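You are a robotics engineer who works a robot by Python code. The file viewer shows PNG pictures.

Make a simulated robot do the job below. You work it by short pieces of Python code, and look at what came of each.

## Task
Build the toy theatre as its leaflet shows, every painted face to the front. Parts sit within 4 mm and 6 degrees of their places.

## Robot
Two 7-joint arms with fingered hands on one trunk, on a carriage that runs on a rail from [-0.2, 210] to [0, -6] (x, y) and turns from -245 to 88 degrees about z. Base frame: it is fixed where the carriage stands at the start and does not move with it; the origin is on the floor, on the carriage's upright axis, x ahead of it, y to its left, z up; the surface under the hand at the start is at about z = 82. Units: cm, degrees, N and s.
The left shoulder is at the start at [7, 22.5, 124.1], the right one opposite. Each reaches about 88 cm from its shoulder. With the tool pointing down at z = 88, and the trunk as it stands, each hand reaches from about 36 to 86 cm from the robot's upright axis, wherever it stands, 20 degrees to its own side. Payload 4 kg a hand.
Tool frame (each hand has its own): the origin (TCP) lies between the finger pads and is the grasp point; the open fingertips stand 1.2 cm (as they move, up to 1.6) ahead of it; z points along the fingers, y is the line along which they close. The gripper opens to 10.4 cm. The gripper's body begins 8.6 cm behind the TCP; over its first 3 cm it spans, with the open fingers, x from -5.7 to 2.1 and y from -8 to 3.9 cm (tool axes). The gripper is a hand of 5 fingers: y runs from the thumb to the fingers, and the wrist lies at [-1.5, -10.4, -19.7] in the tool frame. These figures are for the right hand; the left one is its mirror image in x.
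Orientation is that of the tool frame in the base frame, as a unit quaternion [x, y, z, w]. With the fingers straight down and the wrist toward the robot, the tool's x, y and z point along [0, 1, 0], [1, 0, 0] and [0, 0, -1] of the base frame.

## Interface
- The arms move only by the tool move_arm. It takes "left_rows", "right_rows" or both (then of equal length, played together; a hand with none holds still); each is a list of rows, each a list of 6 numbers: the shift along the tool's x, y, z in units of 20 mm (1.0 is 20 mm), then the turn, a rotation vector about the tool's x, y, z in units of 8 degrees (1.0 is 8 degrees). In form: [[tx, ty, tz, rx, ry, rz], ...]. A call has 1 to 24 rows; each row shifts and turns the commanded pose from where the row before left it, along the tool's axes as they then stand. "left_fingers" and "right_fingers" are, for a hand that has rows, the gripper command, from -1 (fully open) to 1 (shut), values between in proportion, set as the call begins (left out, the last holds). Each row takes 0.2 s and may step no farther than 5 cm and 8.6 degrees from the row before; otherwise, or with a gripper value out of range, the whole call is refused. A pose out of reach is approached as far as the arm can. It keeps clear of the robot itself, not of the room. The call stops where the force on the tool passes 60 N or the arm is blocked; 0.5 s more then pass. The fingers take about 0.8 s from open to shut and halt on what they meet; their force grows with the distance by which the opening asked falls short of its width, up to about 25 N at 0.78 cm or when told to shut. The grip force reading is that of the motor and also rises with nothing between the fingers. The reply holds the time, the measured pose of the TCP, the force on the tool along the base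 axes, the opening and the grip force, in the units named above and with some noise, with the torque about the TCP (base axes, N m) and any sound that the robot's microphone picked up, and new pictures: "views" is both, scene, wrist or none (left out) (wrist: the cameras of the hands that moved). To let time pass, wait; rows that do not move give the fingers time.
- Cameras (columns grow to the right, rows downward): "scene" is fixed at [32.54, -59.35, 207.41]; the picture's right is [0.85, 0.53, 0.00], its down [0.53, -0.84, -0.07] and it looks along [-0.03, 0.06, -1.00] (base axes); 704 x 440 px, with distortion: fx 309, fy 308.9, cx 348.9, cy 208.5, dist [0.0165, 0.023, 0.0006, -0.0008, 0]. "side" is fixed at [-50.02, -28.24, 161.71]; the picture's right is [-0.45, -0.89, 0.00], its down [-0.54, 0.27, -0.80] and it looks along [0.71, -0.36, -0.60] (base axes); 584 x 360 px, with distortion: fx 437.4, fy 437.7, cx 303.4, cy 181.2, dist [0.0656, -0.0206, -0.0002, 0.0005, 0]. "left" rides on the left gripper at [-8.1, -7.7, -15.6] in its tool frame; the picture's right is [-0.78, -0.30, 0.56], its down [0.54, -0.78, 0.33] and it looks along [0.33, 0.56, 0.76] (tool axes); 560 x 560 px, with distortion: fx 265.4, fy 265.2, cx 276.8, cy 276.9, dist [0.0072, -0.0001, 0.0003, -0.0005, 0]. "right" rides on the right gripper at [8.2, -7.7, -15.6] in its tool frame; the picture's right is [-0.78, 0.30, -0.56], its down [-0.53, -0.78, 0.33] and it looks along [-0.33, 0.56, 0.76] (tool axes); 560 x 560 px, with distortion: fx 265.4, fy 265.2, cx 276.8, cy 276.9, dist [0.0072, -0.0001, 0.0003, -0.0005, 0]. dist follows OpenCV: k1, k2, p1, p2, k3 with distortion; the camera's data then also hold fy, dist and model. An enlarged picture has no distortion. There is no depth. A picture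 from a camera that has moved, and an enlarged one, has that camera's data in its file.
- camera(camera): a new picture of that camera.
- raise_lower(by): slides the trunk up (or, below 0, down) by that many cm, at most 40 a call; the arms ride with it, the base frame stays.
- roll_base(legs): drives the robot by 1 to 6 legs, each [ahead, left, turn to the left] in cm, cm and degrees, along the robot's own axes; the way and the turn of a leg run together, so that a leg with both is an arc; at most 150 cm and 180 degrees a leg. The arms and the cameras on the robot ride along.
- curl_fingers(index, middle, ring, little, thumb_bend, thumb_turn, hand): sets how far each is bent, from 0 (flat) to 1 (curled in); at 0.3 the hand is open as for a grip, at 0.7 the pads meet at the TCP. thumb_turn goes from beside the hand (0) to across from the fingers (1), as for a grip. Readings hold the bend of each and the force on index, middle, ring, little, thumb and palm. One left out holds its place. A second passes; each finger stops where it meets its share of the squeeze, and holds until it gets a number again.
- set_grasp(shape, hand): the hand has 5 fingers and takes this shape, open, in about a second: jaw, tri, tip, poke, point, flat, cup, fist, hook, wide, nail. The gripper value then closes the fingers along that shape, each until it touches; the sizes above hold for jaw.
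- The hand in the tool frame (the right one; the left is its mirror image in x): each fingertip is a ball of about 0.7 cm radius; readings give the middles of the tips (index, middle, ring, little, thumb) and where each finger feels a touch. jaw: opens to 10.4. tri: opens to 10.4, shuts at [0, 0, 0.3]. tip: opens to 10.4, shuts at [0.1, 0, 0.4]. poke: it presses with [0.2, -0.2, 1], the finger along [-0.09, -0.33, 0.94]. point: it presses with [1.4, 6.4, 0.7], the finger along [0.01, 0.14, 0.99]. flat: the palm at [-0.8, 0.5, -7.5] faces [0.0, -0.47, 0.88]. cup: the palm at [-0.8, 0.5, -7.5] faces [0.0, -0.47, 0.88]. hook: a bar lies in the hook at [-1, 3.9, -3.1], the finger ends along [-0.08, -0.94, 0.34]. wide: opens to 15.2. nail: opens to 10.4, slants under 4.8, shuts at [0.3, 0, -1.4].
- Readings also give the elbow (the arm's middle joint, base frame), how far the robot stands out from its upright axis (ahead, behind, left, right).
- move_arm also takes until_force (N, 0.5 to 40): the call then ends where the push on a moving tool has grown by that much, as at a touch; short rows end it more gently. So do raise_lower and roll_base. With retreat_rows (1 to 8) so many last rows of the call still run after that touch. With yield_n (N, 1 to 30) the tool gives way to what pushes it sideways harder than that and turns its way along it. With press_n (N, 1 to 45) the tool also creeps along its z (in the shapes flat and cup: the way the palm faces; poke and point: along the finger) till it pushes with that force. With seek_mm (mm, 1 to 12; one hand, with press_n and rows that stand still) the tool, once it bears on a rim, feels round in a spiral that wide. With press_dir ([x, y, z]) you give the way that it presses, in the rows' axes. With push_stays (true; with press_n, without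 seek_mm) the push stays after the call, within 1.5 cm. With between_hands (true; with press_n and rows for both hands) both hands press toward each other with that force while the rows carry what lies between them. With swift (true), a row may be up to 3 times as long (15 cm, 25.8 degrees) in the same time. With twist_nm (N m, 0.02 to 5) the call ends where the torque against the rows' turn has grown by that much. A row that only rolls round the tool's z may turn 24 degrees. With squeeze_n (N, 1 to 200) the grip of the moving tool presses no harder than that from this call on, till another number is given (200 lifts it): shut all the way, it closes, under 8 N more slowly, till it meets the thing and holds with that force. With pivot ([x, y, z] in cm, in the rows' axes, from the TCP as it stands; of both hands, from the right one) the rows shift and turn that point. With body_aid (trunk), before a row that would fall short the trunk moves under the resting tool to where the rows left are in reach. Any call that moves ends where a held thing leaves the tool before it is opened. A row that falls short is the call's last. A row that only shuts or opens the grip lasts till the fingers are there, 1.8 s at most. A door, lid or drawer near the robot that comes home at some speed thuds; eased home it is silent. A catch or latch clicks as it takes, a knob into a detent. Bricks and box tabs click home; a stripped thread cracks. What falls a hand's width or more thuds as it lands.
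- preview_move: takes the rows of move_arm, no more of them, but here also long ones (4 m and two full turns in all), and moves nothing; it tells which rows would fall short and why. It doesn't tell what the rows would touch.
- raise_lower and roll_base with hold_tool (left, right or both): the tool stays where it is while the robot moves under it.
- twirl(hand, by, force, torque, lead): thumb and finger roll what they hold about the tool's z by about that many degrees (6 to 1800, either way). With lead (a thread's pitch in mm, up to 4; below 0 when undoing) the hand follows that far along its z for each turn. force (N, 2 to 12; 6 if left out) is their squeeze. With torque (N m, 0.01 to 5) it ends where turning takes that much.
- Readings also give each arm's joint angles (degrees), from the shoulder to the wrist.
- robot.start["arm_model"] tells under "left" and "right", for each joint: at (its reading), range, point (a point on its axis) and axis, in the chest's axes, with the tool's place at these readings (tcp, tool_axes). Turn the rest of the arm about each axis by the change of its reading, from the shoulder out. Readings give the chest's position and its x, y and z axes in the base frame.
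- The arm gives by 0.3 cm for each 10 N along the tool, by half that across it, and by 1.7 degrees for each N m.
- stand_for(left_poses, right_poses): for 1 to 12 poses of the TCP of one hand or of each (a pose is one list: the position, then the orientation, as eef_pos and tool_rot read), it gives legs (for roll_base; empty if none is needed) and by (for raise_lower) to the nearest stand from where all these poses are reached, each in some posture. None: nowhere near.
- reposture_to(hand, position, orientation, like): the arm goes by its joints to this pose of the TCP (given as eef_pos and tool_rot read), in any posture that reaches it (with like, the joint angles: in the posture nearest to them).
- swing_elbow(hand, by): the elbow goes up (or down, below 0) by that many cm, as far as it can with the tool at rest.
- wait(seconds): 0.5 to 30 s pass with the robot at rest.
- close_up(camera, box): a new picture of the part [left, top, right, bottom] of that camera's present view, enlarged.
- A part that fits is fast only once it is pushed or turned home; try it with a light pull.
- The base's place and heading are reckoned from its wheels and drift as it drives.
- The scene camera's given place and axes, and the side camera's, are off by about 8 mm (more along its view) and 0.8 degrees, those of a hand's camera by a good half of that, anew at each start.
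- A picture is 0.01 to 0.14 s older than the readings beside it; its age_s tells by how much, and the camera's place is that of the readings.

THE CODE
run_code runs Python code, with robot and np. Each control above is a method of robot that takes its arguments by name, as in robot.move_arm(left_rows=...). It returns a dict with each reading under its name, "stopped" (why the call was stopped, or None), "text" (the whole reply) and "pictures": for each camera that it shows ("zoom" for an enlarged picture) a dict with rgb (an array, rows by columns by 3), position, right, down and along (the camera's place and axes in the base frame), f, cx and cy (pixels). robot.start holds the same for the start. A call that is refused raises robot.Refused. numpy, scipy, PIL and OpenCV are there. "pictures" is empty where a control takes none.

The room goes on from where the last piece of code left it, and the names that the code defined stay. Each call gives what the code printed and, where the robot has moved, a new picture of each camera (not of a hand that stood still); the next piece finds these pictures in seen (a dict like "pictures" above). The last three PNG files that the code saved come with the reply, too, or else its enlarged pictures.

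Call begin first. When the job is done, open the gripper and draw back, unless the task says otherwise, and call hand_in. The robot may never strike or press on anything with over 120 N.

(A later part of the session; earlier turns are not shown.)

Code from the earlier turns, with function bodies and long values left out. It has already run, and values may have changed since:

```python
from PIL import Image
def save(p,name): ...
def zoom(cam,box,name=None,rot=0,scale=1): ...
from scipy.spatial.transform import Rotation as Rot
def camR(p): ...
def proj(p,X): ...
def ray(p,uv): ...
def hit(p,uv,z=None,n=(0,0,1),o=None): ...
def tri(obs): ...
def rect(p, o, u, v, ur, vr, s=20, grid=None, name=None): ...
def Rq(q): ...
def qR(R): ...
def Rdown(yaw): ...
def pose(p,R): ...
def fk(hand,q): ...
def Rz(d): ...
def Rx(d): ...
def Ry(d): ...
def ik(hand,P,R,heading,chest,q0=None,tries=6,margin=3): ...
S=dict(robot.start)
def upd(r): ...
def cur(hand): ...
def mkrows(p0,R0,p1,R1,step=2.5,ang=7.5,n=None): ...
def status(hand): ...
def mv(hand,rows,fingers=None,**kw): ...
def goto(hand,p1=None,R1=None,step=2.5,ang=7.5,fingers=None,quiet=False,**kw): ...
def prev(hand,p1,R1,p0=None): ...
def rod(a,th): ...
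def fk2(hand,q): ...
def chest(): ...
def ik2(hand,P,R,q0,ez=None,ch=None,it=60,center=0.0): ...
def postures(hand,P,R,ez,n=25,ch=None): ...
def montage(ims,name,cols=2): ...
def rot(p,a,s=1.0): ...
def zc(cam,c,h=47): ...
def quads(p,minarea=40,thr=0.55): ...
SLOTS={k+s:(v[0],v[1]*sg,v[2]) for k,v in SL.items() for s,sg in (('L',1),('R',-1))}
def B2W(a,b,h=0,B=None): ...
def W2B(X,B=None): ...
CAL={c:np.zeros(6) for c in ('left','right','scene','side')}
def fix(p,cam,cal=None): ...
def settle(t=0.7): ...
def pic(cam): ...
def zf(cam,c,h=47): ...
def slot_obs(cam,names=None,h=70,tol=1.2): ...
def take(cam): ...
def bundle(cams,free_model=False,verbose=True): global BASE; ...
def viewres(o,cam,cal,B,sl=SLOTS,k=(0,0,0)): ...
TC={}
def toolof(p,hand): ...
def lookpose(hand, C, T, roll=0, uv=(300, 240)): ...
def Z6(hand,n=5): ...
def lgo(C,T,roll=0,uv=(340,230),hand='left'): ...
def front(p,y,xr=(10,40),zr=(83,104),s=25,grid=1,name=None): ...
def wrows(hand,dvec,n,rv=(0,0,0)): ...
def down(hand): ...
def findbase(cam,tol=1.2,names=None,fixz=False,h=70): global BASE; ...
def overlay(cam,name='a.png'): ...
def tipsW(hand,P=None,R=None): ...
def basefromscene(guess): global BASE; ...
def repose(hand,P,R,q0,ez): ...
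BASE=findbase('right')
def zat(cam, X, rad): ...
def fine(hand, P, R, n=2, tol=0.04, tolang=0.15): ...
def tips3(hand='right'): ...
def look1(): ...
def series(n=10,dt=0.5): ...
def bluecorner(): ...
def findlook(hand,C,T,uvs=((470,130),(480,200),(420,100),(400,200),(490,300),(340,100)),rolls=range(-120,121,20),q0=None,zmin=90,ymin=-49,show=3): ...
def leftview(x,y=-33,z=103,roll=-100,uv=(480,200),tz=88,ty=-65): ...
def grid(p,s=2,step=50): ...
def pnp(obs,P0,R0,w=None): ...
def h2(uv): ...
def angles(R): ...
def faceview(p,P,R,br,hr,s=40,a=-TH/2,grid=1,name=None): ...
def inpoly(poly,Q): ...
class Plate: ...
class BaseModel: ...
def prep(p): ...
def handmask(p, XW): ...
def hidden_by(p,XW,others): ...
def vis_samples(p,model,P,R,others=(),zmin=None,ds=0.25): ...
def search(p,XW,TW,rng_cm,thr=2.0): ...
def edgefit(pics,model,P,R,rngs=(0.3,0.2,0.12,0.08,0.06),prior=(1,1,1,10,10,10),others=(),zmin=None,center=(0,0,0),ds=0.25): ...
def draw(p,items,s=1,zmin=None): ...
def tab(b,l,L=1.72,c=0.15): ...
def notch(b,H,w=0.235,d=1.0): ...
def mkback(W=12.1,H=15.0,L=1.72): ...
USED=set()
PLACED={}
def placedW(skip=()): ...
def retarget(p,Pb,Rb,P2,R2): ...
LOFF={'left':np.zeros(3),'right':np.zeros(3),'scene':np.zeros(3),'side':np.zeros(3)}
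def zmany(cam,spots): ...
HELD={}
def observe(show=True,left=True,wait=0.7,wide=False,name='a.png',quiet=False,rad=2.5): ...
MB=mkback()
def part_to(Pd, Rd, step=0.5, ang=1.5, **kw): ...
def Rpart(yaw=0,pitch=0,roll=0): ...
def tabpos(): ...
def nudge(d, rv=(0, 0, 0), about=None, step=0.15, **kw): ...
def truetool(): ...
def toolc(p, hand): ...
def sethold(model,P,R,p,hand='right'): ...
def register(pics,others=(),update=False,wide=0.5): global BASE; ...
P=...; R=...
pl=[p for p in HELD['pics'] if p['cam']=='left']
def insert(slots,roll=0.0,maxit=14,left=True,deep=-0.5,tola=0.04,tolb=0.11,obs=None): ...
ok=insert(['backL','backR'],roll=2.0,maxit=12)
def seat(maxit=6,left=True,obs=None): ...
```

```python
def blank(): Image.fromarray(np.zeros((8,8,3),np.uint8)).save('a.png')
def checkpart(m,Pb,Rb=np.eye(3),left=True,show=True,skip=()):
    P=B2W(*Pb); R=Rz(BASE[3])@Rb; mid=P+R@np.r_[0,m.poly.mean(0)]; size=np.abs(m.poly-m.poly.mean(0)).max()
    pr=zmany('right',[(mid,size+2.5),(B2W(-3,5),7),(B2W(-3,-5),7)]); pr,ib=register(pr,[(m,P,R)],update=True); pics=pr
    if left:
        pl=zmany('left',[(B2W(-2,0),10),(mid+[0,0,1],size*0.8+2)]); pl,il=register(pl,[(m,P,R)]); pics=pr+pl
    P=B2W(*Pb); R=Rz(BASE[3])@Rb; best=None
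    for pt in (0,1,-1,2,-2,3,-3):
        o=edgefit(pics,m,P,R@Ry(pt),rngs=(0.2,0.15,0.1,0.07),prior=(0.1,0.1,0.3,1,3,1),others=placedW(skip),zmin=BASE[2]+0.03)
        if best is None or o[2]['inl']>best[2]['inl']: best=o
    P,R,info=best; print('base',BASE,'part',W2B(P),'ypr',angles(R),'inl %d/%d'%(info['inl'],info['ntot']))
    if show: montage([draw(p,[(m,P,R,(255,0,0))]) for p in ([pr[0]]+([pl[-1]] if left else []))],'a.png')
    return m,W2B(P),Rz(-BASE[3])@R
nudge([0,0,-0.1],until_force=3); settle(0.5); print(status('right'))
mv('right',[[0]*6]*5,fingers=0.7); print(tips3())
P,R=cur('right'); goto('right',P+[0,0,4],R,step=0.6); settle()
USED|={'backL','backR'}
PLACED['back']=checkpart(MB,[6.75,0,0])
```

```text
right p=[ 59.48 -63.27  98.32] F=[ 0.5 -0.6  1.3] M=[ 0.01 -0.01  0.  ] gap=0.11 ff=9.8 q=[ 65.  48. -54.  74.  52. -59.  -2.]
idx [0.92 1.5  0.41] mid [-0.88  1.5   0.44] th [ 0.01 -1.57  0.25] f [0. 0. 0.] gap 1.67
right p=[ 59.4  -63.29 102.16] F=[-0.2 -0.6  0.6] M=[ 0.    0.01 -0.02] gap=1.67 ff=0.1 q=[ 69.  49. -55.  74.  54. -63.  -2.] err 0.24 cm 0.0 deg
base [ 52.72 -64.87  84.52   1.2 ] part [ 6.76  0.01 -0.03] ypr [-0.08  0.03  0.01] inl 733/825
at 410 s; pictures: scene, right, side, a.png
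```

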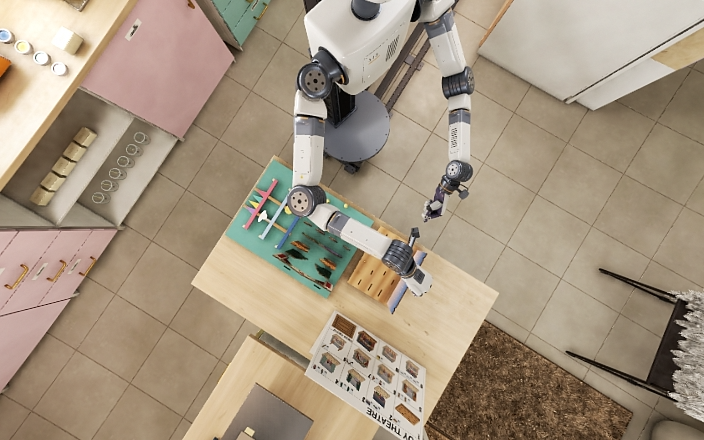

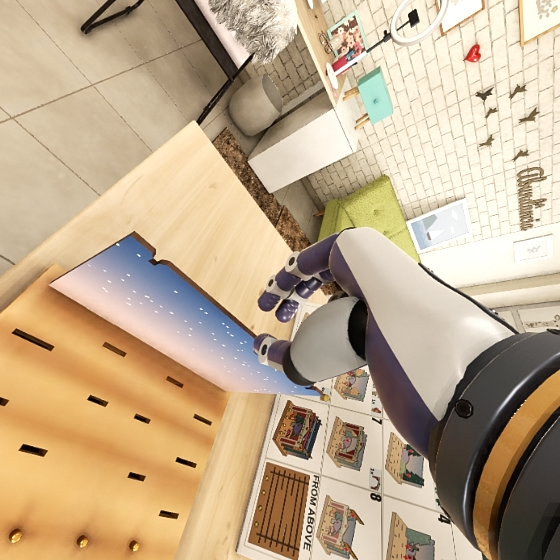

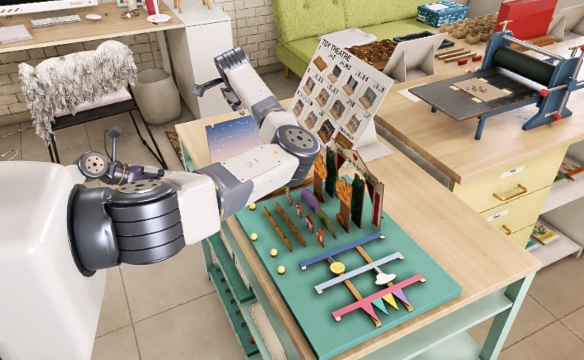

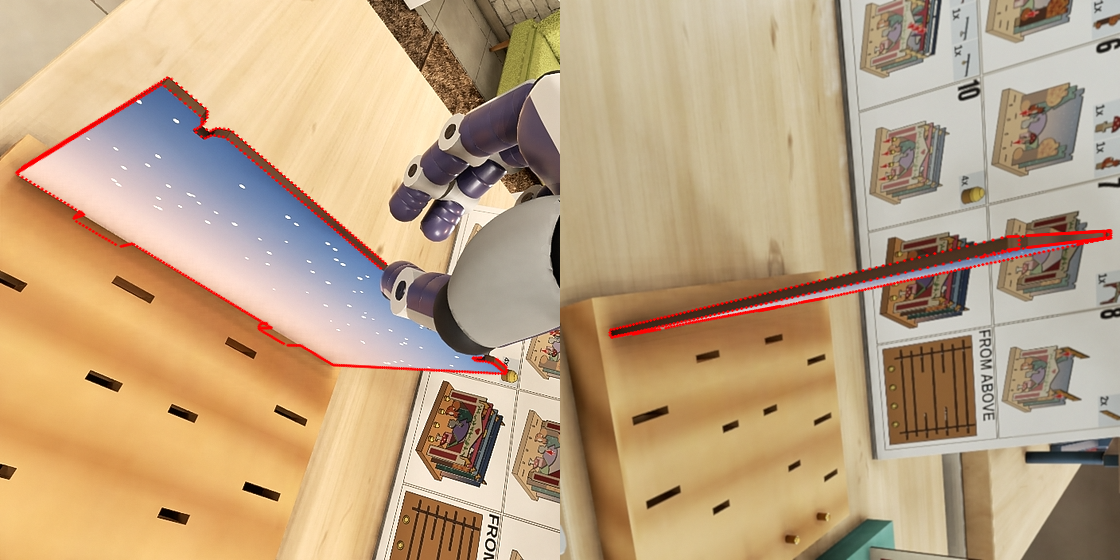

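```python
print('tool vs part',Rot.from_matrix(HELD['R'].T@Rdown(0).T).as_euler('ZYX',degrees=True))
goto('right',[50,-64,108],Rdown(1.2))
for tb in (0.6,0.7,0.75,0.8,0.85,0.9,0.95,1.0):
    upd(robot.curl_fingers(index=0.3,middle=0.3,ring=0.3,little=0.3,thumb_bend=tb,thumb_turn=1.0,hand='right')); print('thumb',tb,S['right_fingertips'][4],S['right_bend'])
upd(robot.curl_fingers(thumb_bend=0.3,hand='right'))
for fb in (0.4,0.45,0.5,0.55,0.6,0.65,0.7,0.75,0.8):
    upd(robot.curl_fingers(index=fb,middle=fb,ring=fb,little=fb,hand='right')); print('fingers',fb,S['right_fingertips'][:4])
blank()
```

```text
tool vs part [  1.45  -4.52 -17.97]
right p=[ 50.03 -63.99 107.88] F=[ 0.4 -0.1  0.4] M=[-0.03  0.01 -0.01] gap=1.67 ff=0.0 q=[ 70.  60. -46.  79.  76. -77.  -4.] err 0.12 cm 0.4 deg
thumb 0.6 [-0.13, -2.04, 0.41] [0.45, 0.45, 0.88, 0.89, 0.59, 1.0]
thumb 0.7 [-0.04, -0.58, 0.23] [0.35, 0.32, 0.79, 0.81, 0.71, 1.0]
thumb 0.75 [0.24, 0.23, -0.12] [0.3, 0.3, 0.71, 0.74, 0.76, 1.0]
thumb 0.8 [0.39, 1.1, -0.55] [0.3, 0.3, 0.57, 0.7, 0.8, 1.0]
thumb 0.85 [0.8, 1.17, -0.58] [0.3, 0.3, 0.5, 0.62, 0.92, 0.79]
thumb 0.9 [1.19, 1.71, -1.01] [0.3, 0.3, 0.42, 0.55, 0.99, 0.74]
thumb 0.95 [1.76, 1.79, -1.11] [0.3, 0.3, 0.36, 0.51, 0.97, 0.67]
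thumb 1.0 [2.33, 2.12, -1.35] [0.3, 0.3, 0.3, 0.43, 1.0, 0.58]
fingers 0.4 [[0.65, 6.13, 0.2], [-1.02, 4.63, 0.39], [-2.7, 5.22, 0.12], [-4.3, 4.9, -1.49]]
fingers 0.45 [[0.73, 5.85, 0.34], [-1.09, 4.04, 0.35], [-2.7, 4.11, 0.01], [-4.17, 4.06, -1.16]]
fingers 0.5 [[0.65, 5.32, 0.49], [-1.12, 3.3, 0.34], [-2.76, 3.37, 0.03], [-4.31, 3.82, -1.22]]
fingers 0.55 [[0.68, 4.46, 0.7], [-1.08, 2.68, 0.43], [-2.67, 2.72, 0.04], [-4.34, 3.18, -1.24]]
fingers 0.6 [[0.73, 4.01, 0.71], [-1.11, 1.98, 0.38], [-2.81, 1.99, 0.0], [-4.3, 2.3, -1.1]]
fingers 0.65 [[0.75, 2.42, 0.77], [-1.11, 1.38, 0.44], [-2.76, 1.41, -0.03], [-4.27, 1.77, -1.26]]
fingers 0.7 [[0.65, 0.86, 0.34], [-1.09, 0.68, 0.38], [-2.81, 0.72, -0.04], [-4.21, 0.98, -1.23]]
fingers 0.75 [[0.62, 0.12, 0.17], [-1.09, -0.26, -0.4], [-2.69, -0.2, -0.65], [-4.1, 0.58, -1.26]]
fingers 0.8 [[0.41, -0.52, -0.51], [-1.01, -0.87, -1.4], [-2.51, -1.04, -1.7], [-3.79, -0.04, -1.76]]
at 435 s; pictures: scene, right, side, a.png
```

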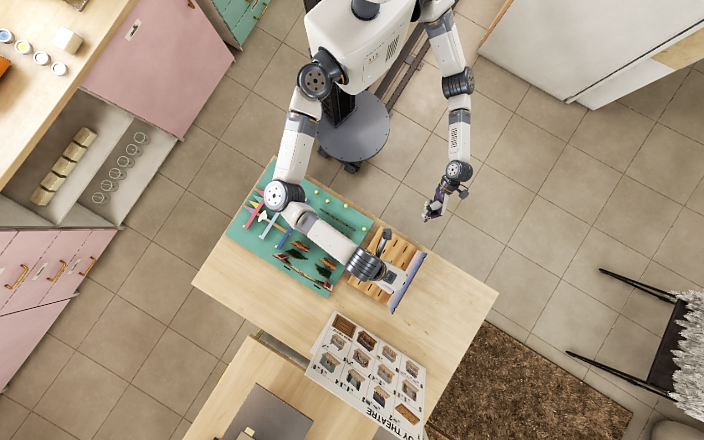

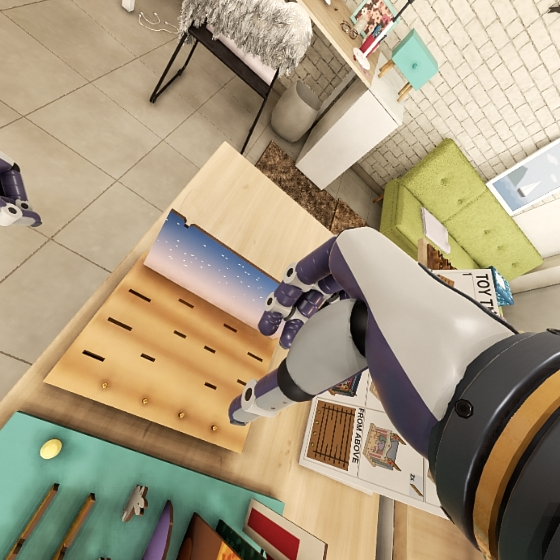

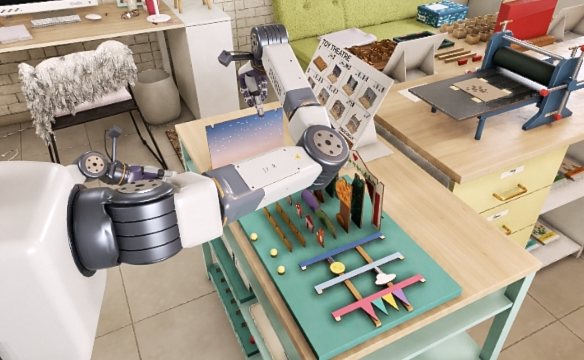

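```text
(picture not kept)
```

```python
upd(robot.set_grasp(shape='jaw',hand='right'))
for k in range(2): upd(robot.curl_fingers(index=0.57,middle=0.57,ring=0.5,little=0.45,thumb_bend=0.76,thumb_turn=1.0,hand='right'))
print(S['right_fingertips'],S['right_bend'],S['right_finger forces'])
goto('right',[50,-58,101],Rdown(1.2)@Rx(-28))
P,R=lookpose('left',[50,-30,103],[50,-58,103],-90,(420,200)); print(prev('left',P,R)[:60]); goto('left',P,R); settle()
def sideview(name=None,ur=(-12,5),vr=(-12,3),s=40,x=0.0):
    Pt,Rt=cur('right'); z=zat('left',Pt+[-2,0,3.5],9); a=Rz(BASE[3])
    return rect(z,Pt+a@[0,x,0],a[:,0],[0,0,-1],ur,vr,s=s,grid=1,name=name)
print(tipsW('right')-cur('right')[0])
sideview('a.png');
```

```text
[[0.72, 3.37, 0.69], [-1.1, 2.53, 0.48], [-2.83, 3.4, -0.06], [-4.19, 4.24, -1.17], [0.18, 0.3, 0.02]] [0.48, 0.56, 0.5, 0.45, 0.77, 1.0] [0.1, 0.0, 0.1, 0.0, 0.0, 0.1]
right p=[ 49.95 -57.91 101.13] F=[ 0.7  0.7 -0.2] M=[ 0.01 -0.01 -0.02] gap=1.64 ff=0.0 q=[ 41.  75. -44. 104.  64. -26.  17.] err 0.17 cm 0.6 deg
every row is in reach
left fingertips at the last pose, as n
left p=[ 44.8  -45.13  92.82] F=[0.2 0.3 0.4] M=[-0.01  0.   -0.02] gap=9.61 ff=0.1 q=[ 38.  -2. -53.  68.  84. -30.  49.] err 0.20 cm 0.6 deg
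[[ 3.28  0.81  0.98]
 [ 2.49 -1.04  0.76]
 [ 3.05 -2.76  1.64]
 [ 3.31 -4.12  3.  ]
 [ 0.19  0.28  0.31]]
at 441 s; pictures: scene, right, left, side, a.png
```

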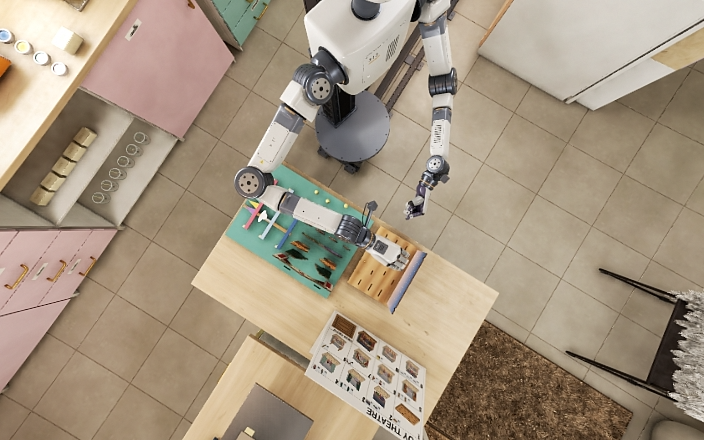

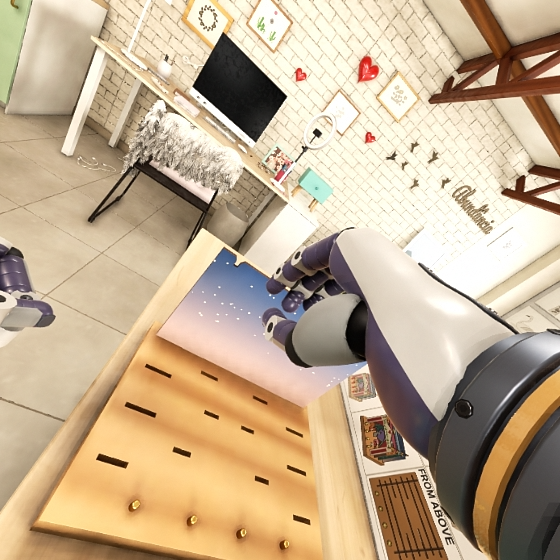

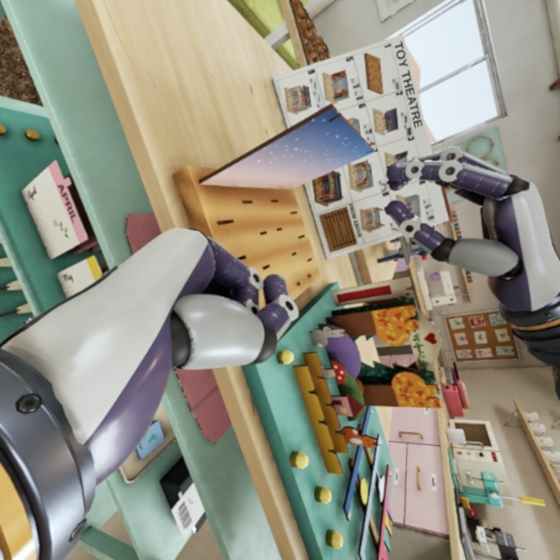

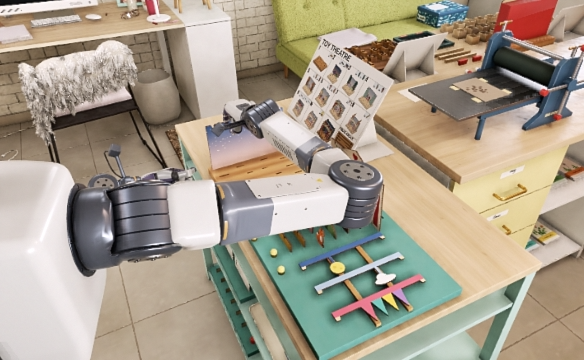

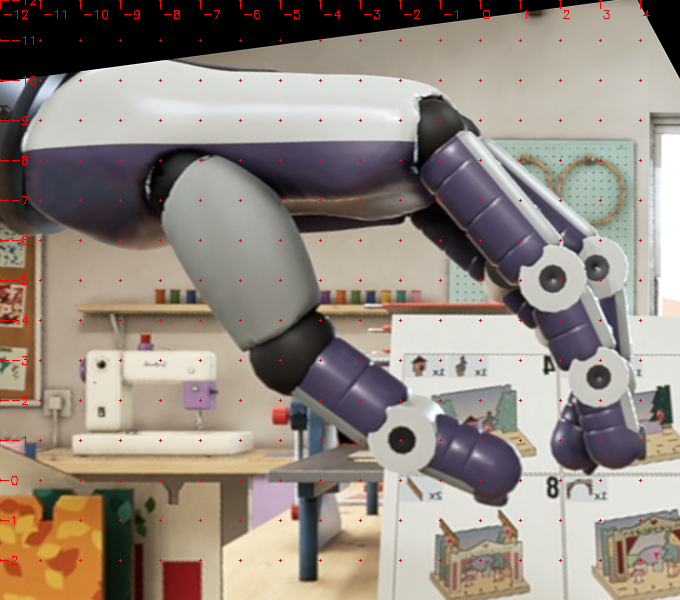

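```python
def curl(hand='right',**k):
    r=upd(robot.curl_fingers(hand=hand,**k)); t=np.array(S[hand+'_fingertips']); print(k,'->',t[0],t[1],t[4],S[hand+'_bend'],S[hand+'_finger forces'],r['stopped'] or '')
curl(index=0.57); settle(2); print(S['right_fingertips'][0])
curl(index=0.6); curl(index=0.62)
curl(index=0.45,middle=0.45); curl(thumb_bend=0.8); curl(thumb_bend=0.8); curl(index=0.5,middle=0.5); curl(index=0.55,middle=0.55); curl(index=0.58,middle=0.57); curl(index=0.62); curl(index=0.66)
sideview('a.png');
```

```text
{'index': 0.57} -> [0.72 3.37 0.69] [-1.1   2.53  0.48] [ 0.28  0.32 -0.18] [0.48, 0.56, 0.5, 0.45, 0.76, 1.0] [0.1, 0.0, 0.0, 0.0, 0.0, 0.0] 
[0.72, 3.37, 0.69]
{'index': 0.6} -> [0.67 2.54 0.68] [-1.1   2.53  0.48] [ 0.24  0.43 -0.2 ] [0.53, 0.56, 0.5, 0.45, 0.76, 1.0] [0.0, 0.0, 0.1, 0.1, 0.1, 0.0] 
{'index': 0.62} -> [0.61 1.73 0.49] [-1.1   2.53  0.48] [ 0.24  0.43 -0.2 ] [0.61, 0.56, 0.5, 0.45, 0.76, 1.0] [0.0, 0.0, 0.0, 0.0, 0.0, 0.0] 
{'index': 0.45, 'middle': 0.45} -> [0.57 3.58 0.46] [-1.07  3.88  0.4 ] [ 0.13  0.37 -0.2 ] [0.48, 0.45, 0.5, 0.45, 0.76, 1.0] [0.1, 0.1, 0.0, 0.0, 0.0, 0.0] 
{'thumb_bend': 0.8} -> [0.61 3.91 0.43] [-1.07  3.88  0.4 ] [ 0.45  1.07 -0.53] [0.45, 0.45, 0.5, 0.45, 0.81, 1.0] [0.0, 0.1, 0.0, 0.0, 0.1, 0.1] 
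{'thumb_bend': 0.8} -> [0.61 3.91 0.43] [-1.07  3.88  0.4 ] [ 0.45  1.07 -0.53] [0.45, 0.45, 0.5, 0.45, 0.81, 1.0] [0.1, 0.0, 0.1, 0.0, 0.0, 0.1] 
{'index': 0.5, 'middle': 0.5} -> [0.59 3.4  0.54] [-1.16  3.41  0.38] [ 0.45  1.07 -0.53] [0.49, 0.5, 0.5, 0.45, 0.81, 1.0] [0.0, 0.0, 0.0, 0.1, 0.0, 0.0] 
{'index': 0.55, 'middle': 0.55} -> [0.54 2.72 0.53] [-1.09  2.72  0.41] [ 0.45  1.07 -0.53] [0.54, 0.55, 0.5, 0.45, 0.81, 1.0] [0.0, 0.0, 0.0, 0.0, 0.1, 0.0] 
{'index': 0.58, 'middle': 0.57} -> [0.47 2.41 0.36] [-1.07  2.48  0.44] [ 0.45  1.07 -0.53] [0.57, 0.56, 0.5, 0.45, 0.81, 1.0] [0.0, 0.0, 0.0, 0.0, 0.0, 0.1] 
{'index': 0.62} -> [0.59 1.9  0.39] [-1.07  2.48  0.44] [ 0.41  1.02 -0.46] [0.61, 0.56, 0.5, 0.45, 0.8, 1.0] [0.1, 0.0, 0.0, 0.1, 0.1, 0.0] 
{'index': 0.66} -> [0.65 1.73 0.44] [-1.07  2.48  0.44] [ 0.28  0.88 -0.44] [0.62, 0.56, 0.5, 0.45, 0.79, 1.0] [0.0, 0.0, 0.1, 0.1, 0.1, 0.0]
at 454 s; pictures: scene, right, side, a.png
```

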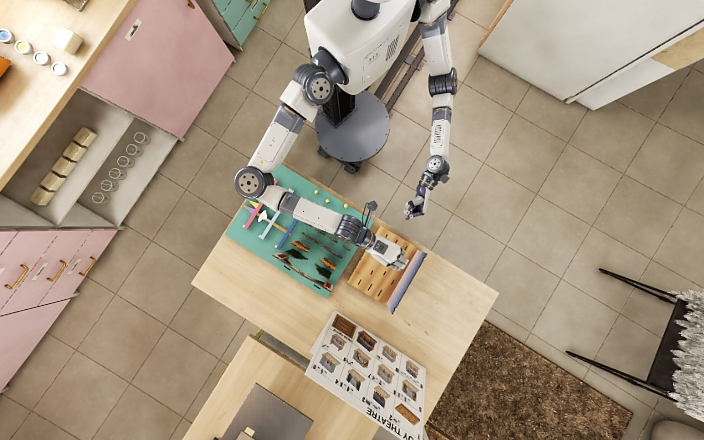

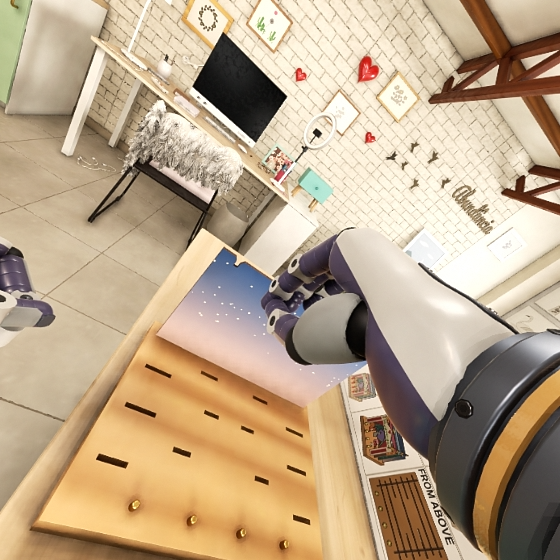

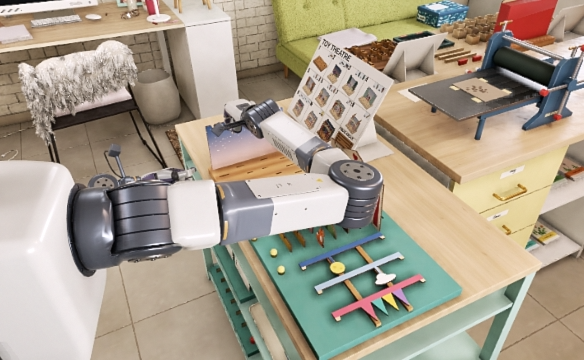

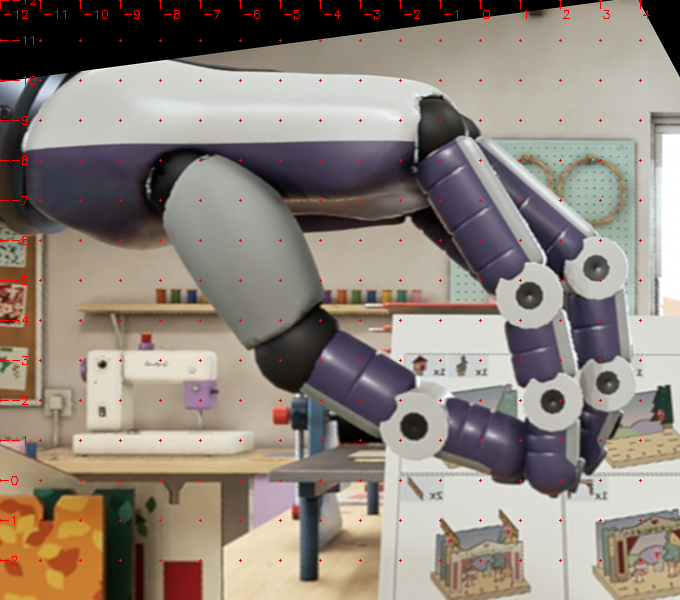

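```python
leftview(56.2,-31,103,uv=(410,200))
upd(robot.set_grasp(shape='tip',hand='right'))
curl(index=0.5,middle=1.0,ring=1.0,little=1.0,thumb_bend=0.7,thumb_turn=1.0); curl(middle=1.0,ring=1.0,little=1.0); print(S['right_fingertips'])
goto('right',[42,-60,108],Rdown(-30)@Rx(-28))
goto('right',[27,-66,102],Rdown(-90)@Rx(-28)); print(S['right_elbow']); settle()
z=zat('right',[25.7,-71,86.5],10.5)
a=front(z,-70.8,xr=(15,36.5),zr=(83,91),s=55); b=rect(z,[0,0,84],[1,0,0],[0,-1,0],(15,36.5),(65,74),s=55,grid=1)
montage([a,b],'a.png',cols=1)
```

```text
left p=[ 49.74 -41.86  88.49] F=[-0.7  0.6 -0.5] M=[ 0.02 -0.02  0.  ] gap=9.61 ff=0.1 q=[ 48.   2. -58.  65.  70. -45.  78.] err 0.26 cm 0.4 deg
{'index': 0.5, 'middle': 1.0, 'ring': 1.0, 'little': 1.0, 'thumb_bend': 0.7, 'thumb_turn': 1.0} -> [0.56 5.15 0.47] [-1.03 -0.73 -5.66] [-0.13 -1.42  0.53] [0.35, 1.0, 0.99, 1.0, 0.7, 1.0] [0.0, 0.2, 0.0, 0.1, 0.0, 0.0] 
{'middle': 1.0, 'ring': 1.0, 'little': 1.0} -> [0.62 4.01 0.46] [-1.03 -0.73 -5.66] [ 0.05 -0.65  0.17] [0.44, 1.0, 1.0, 1.0, 0.7, 1.0] [0.0, 0.0, 0.0, 0.0, 0.0, 0.0] 
[[0.62, 4.01, 0.46], [-1.03, -0.73, -5.66], [-2.48, -0.99, -6.1], [-3.59, -1.04, -6.7], [0.05, -0.65, 0.17]]
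right p=[ 42.28 -60.   107.92] F=[ 0.2 -0.5  0. ] M=[0.01 0.01 0.02] gap=2.58 ff=0.0 q=[ 35.  85. -32. 127.  30. -60.  69.] err 0.29 cm 0.5 deg
right p=[ 26.69 -65.95 102.21] F=[ 1.2 -0.1  0. ] M=[-0.01  0.04  0.02] gap=2.58 ff=0.0 q=[  14.   13.   17.  132.  -43. -100.   30.] err 0.38 cm 0.4 deg
[8.08, -39.8, 88.74]
at 467 s; pictures: scene, right, left, side, a.png
```

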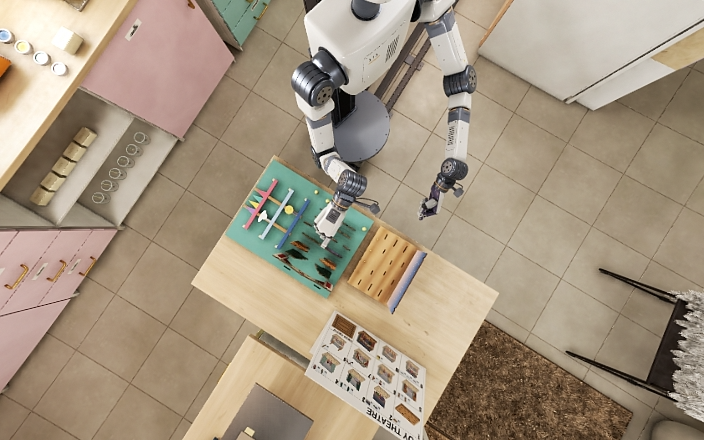

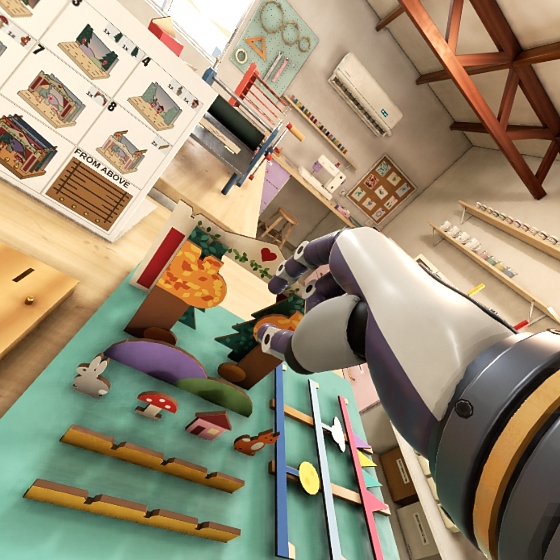

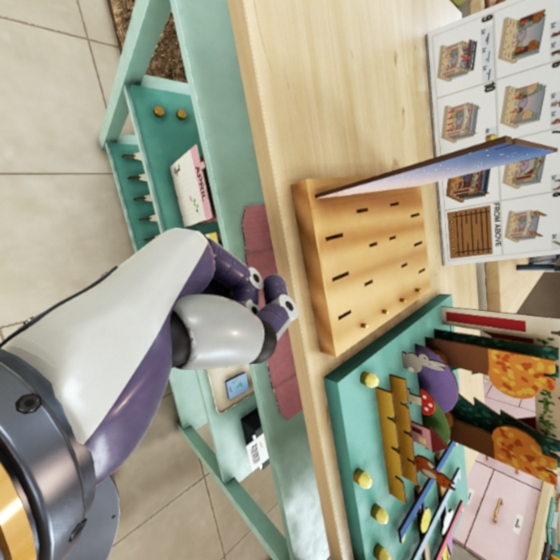

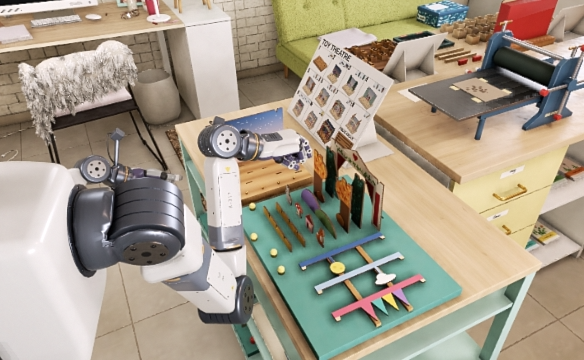

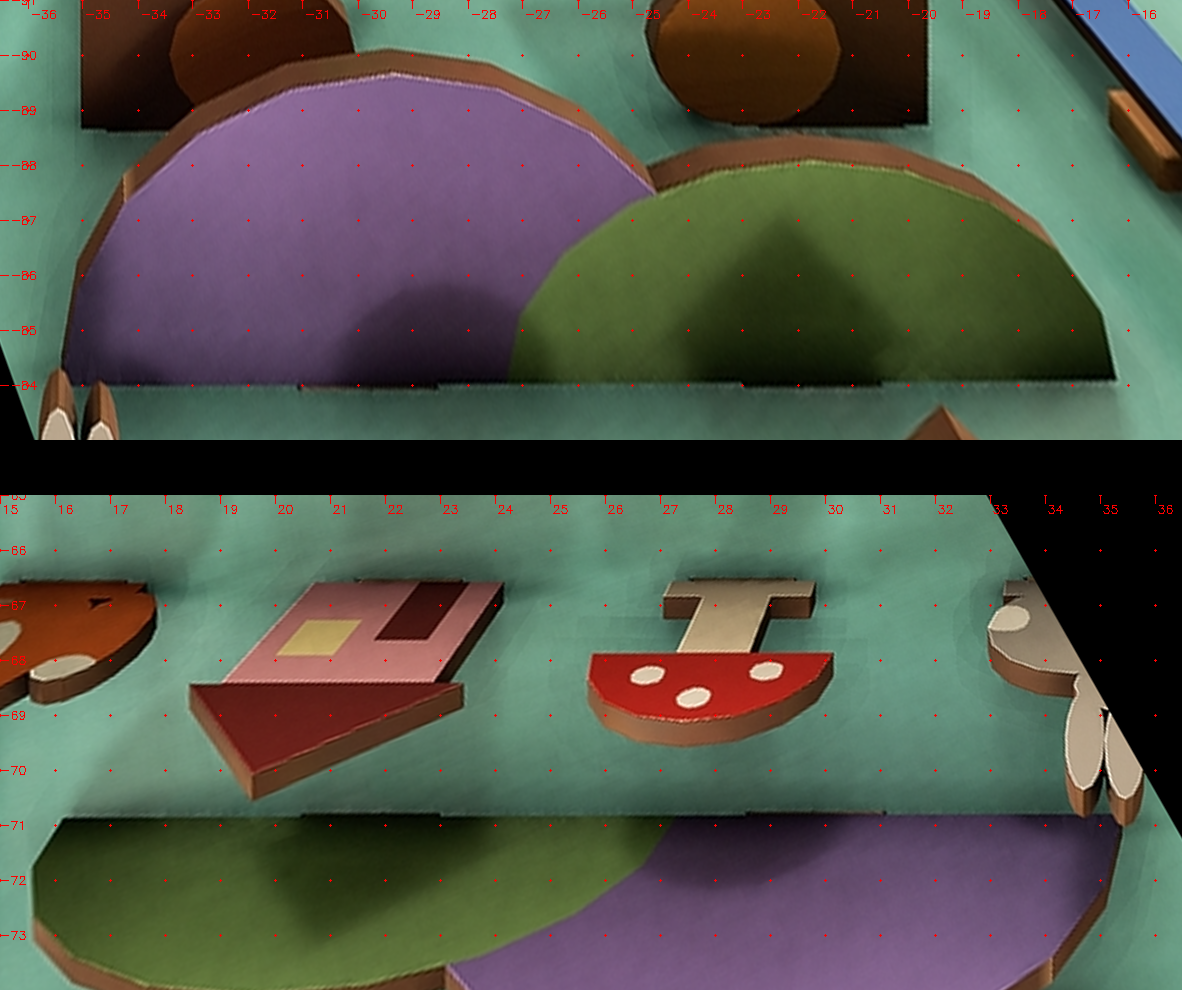

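```python
upd(robot.swing_elbow(hand='right',by=22)); print(status('right'),S['right_elbow'],S['chest position'])
def sgoto(P,R=None,hand='right',step=2.0,ang=6,emin=104,chunk=4,fingers=None,quiet=False,**kw):
    p0,R0=cur(hand); R=R0 if R is None else R; rows=mkrows(p0,R0,np.asarray(P,float),R,step,ang)
    for i in range(0,len(rows),chunk):
        r=mv(hand,rows[i:i+chunk],fingers,**kw)
        if r['stopped']: break
        if hand=='right' and S['right_elbow'][2]<emin:
            print('elbow low',S['right_elbow']); upd(robot.swing_elbow(hand='right',by=float(emin+4-S['right_elbow'][2]))); print(' ->',S['right_elbow'])
            if S['right_elbow'][2]<emin-3: raise RuntimeError('elbow')
    p,r_=cur(hand); e=np.linalg.norm(p-P); ea=np.degrees(Rot.from_matrix(r_.T@R).magnitude())
    if not quiet or e>0.4: print(status(hand),'elbow',S[hand+'_elbow'],'err %.2f %.1f'%(e,ea))
    if e>1.5 and not r['stopped']: raise RuntimeError('fell short')
    return r
def ell(c,rx,ry,a0,a1,st=18): return [(c+rx*np.cos(np.radians(t)),ry*np.sin(np.radians(t))) for t in range(a0,a1+1,st)]
MH=Plate([(-9.5,0)]+tab(-4,2.42)+tab(4,2.42)+ell(3.62,5.88,5.6,0,126)+[(-1.15,3.42)]+ell(-4.0,5.5,4.0,72,162),tabs=(4,-4)); print(MH.com,MH.area)
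RT=Rz(-90)
def trayfit(m,P,spots=None,show=True,others=(),prior=(0.4,0.4,0.15,1,1,1)):
    P=np.array(P,float); mid=P+RT@np.r_[0,(m.poly.max(0)+np.maximum(m.poly.min(0),[-99,0]))/2]; size=np.abs(m.poly-m.poly.mean(0)).max()
    pr=zmany('right',spots or [(mid,size+1.5)]); best=None
    for d in ([0,0,0],[0,.2,0],[0,-.2,0],[.25,0,0],[-.25,0,0],[0,.4,0],[0,-.4,0],[.25,.25,0],[-.25,.25,0],[.25,-.25,0],[-.25,-.25,0]):
        o=edgefit(pr,m,P+d,RT,rngs=(0.2,0.15,0.1,0.07),prior=prior,others=others,zmin=P[2]+0.05)
        if best is None or o[2]['inl']>best[2]['inl']: best=o
    P,R,info=best; print('in tray',P,'ypr',Rot.from_matrix(RT.T@R).as_euler('ZYX',degrees=True),'inl %d/%d'%(info['inl'],info['ntot']))
    if show: montage([draw(p,[(m,P,R,(255,0,0))]) for p in pr],'a.png')
    sethold(m,P,R,pr[0]); return P,R
settle(); PH,RH=trayfit(MH,[25.77,-71.0,84.02])
```

```text
right p=[ 26.67 -65.96 102.18] F=[-0.7  0.5 -0.2] M=[-0.03  0.01  0.02] gap=2.58 ff=0.0 q=[   9.   37.    6.  131.  -27. -115.   52.] [1.22, -50.98, 93.67] [0.03, -6.06, 120.13]
[0.62 1.89] 84.4533973293779
in tray [ 25.89 -70.73  84.39] ypr [0.38 0.2  0.24] inl 212/253
at 469 s; pictures: scene, side, a.png
```

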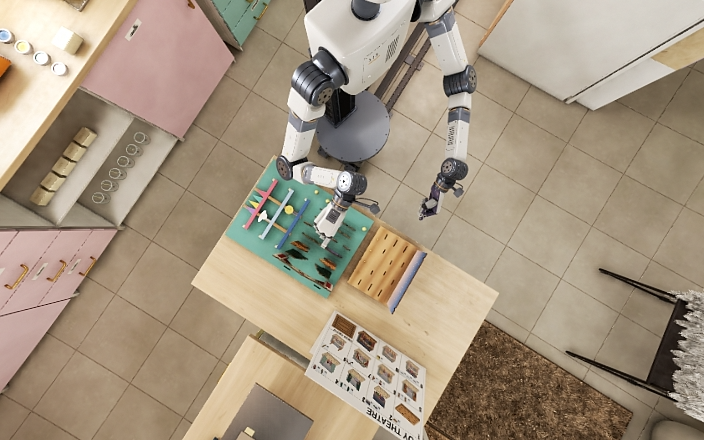

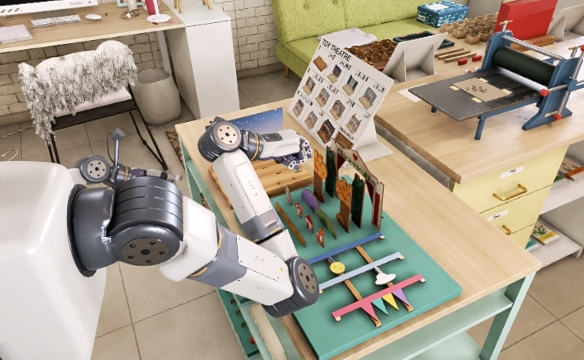

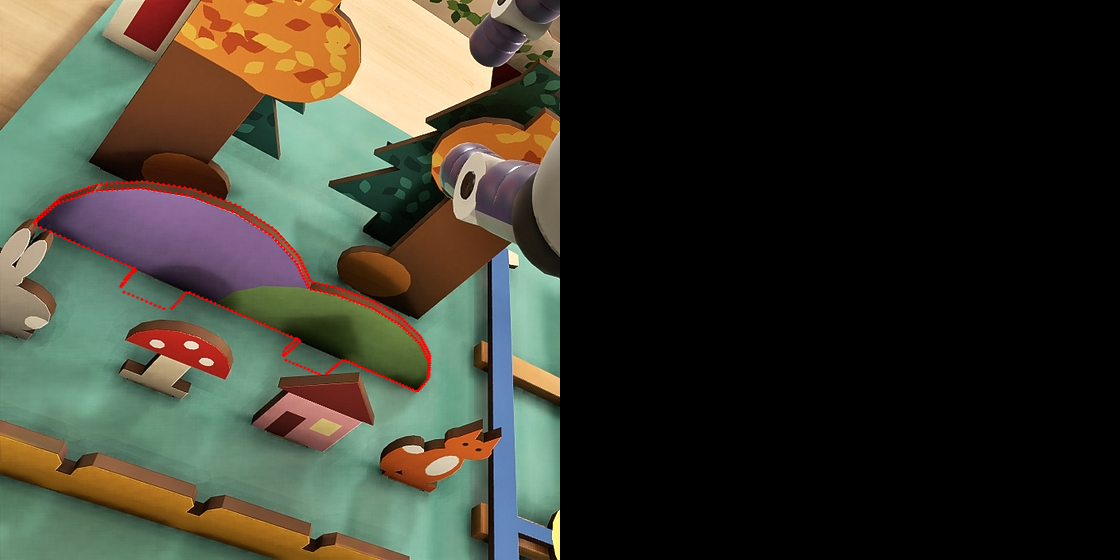

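```python
c0,C0=chest()
for P,R in [([26.3,-69.3,87.2],Rdown(-90)@Rx(-28)),([26.3,-67,96],Rdown(-90)@Rx(-28)),([40,-62,98],Rdown(-45)@Rx(-28)),([55.5,-64.5,88],Rdown(1)@Rx(-28))]:
    print(P)
    for cz in (120,132,142):
        out=[]
        for de in (-22,-14,-6,2):
            q,e,el=ik2('right',P,R,[30,60,-40,110,20,-80,80],ez=cz+de,ch=(np.array([0,-6,cz]),C0))
            out.append('%s %s'%(np.round(q).astype(int),np.round(el).astype(int)) if e<0.05 and abs(el[2]-cz-de)<1 else '-')
        print('  ',cz,' | '.join(out))
blank()
```

```text
[26.3, -69.3, 87.2]
   120 [  -8   50   -6  117  -17 -100   89] [ -7 -54  98] | [   1   67  -26  117   -3 -104  107] [ -5 -60 106] | [  47   78  -81  117   11 -102  126] [ -1 -63 114] | -
   132 [ -3  51 -27 100 -19 -92 109] [ -5 -55 110] | [ 26  65 -70 100   0 -96 130] [  0 -61 118] | [  75   60 -135  100   21  -91  154] [ 10 -62 126] | -
   142 [ 14  51 -57  80 -13 -86 129] [  0 -56 120] | [  55   50 -124   80   18  -85  157] [ 12 -59 128] | - | -
[26.3, -67, 96]
   120 [  -2   50   -1  128  -16 -112   76] [ -5 -55  98] | [   2   66  -13  128   -1 -115   95] [ -5 -60 106] | [  28   80  -47  128   13 -113  112] [ -3 -63 114] | [ 115   78 -141  128   26 -108  128] [  0 -64 122]
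   132 [  -7   51  -14  116  -19 -102   96] [ -7 -54 110] | [  10   67  -42  116   -3 -106  115] [ -3 -60 118] | [  62   73 -103  116   13 -104  135] [  2 -63 126] | -
   142 [  0  52 -34 100 -18 -95 113] [ -4 -55 120] | [ 34  63 -82 100   2 -98 136] [  2 -61 128] | [  78   53 -143  100   25  -92  161] [ 14 -61 136] | -
[40, -62, 98]
   120 [  2  49   1 126   4 -75  53] [ -3 -55  98] | [  5  66 -11 126   7 -74  71] [ -4 -60 106] | [ 27  79 -41 126   9 -72  87] [ -3 -63 114] | [ 116   80 -138  126   11  -69  104] [ -1 -64 122]
   132 [ -5  51 -12 115 -11 -61  71] [ -6 -55 110] | [  9  67 -36 115 -10 -65  91] [ -4 -60 118] | [ 57  75 -94 115  -7 -67 111] [  1 -63 126] | -
   142 [  0  51 -29 101 -25 -54  91] [ -4 -55 120] | [ 29  64 -72 101 -20 -63 114] [  1 -61 128] | [  75   59 -133  101  -12  -69  138] [ 10 -62 136] | -
[55.5, -64.5, 88]
   120 [ 26  42 -10  74  73 -37 -34] [  7 -55  98] | [ 39  58 -46  74  93 -19 -29] [  6 -60 106] | [ 70  64 -95  74  -6   5  92] [  8 -62 114] | [ 100   54 -147   74   89   20   21] [ 14 -61 122]
   132 [ 29  41 -29  55 110 -22 -67] [  9 -54 110] | [ 51  52 -82  55  24  14  53] [ 11 -59 118] | - | -
   142 - | - | - | -
at 469 s; pictures: a.png
```

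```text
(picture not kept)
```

```python
upd(robot.raise_lower(by=14)); print(status('right'),S['right_elbow'],S['chest position'])
Rg=Rdown(-90)@Rx(-28)
sgoto([26.3,-67.5,104],Rg,emin=102)
upd(robot.swing_elbow(hand='right',by=6)); print(status('right'),S['right_elbow'])
sgoto([26.3,-68.5,94],Rg,emin=104)
upd(robot.swing_elbow(hand='right',by=6)); print(status('right'),S['right_elbow'])
settle(); print(S['right_fingertips']); PH,RH=trayfit(MH,[25.85,-70.9,84.1])
```

```text
right p=[ 26.87 -65.97 116.  ] F=[ 0.2  0.2 -0.1] M=[0. 0. 0.] gap=2.58 ff=0.1 q=[   9.   37.    6.  131.  -27. -115.   52.] [1.39, -50.7, 107.78] [0.01, -6.06, 134.16]
right p=[ 26.13 -67.56 104.14] F=[0.  0.7 0.1] M=[0.03 0.01 0.01] gap=2.58 ff=0.0 q=[ -5.  21.  12. 122. -37. -91.  58.] elbow [-2.89, -41.89, 102.57] err 0.23 0.2
right p=[ 26.09 -67.57 104.14] F=[-0.3 -0.1  0.3] M=[-0.01  0.    0.01] gap=2.58 ff=0.0 q=[  -7.   40.    1.  122.  -26. -102.   75.] [-6.26, -50.05, 107.91]
right p=[ 26.51 -68.48  93.85] F=[ 0.  -0.4 -0.8] M=[ 0.02  0.   -0.03] gap=2.58 ff=0.1 q=[-10.  36.  -4. 108. -31. -89.  87.] elbow [-7.2, -47.69, 106.48] err 0.26 0.5
right p=[ 26.49 -68.47  93.84] F=[0.3 1.1 0.5] M=[ 0.03  0.   -0.01] gap=2.58 ff=0.1 q=[ -6.  51. -19. 108. -18. -96. 102.] [-6.71, -54.64, 112.41]
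[[0.68, 3.33, 0.33], [-1.03, -0.73, -5.66], [-2.48, -0.99, -6.1], [-3.59, -1.04, -6.7], [0.0, -0.86, 0.23]]
in tray [ 25.81 -70.73  84.3 ] ypr [0.59 0.07 0.37] inl 211/251
at 478 s; pictures: scene, right, left, side, a.png
```

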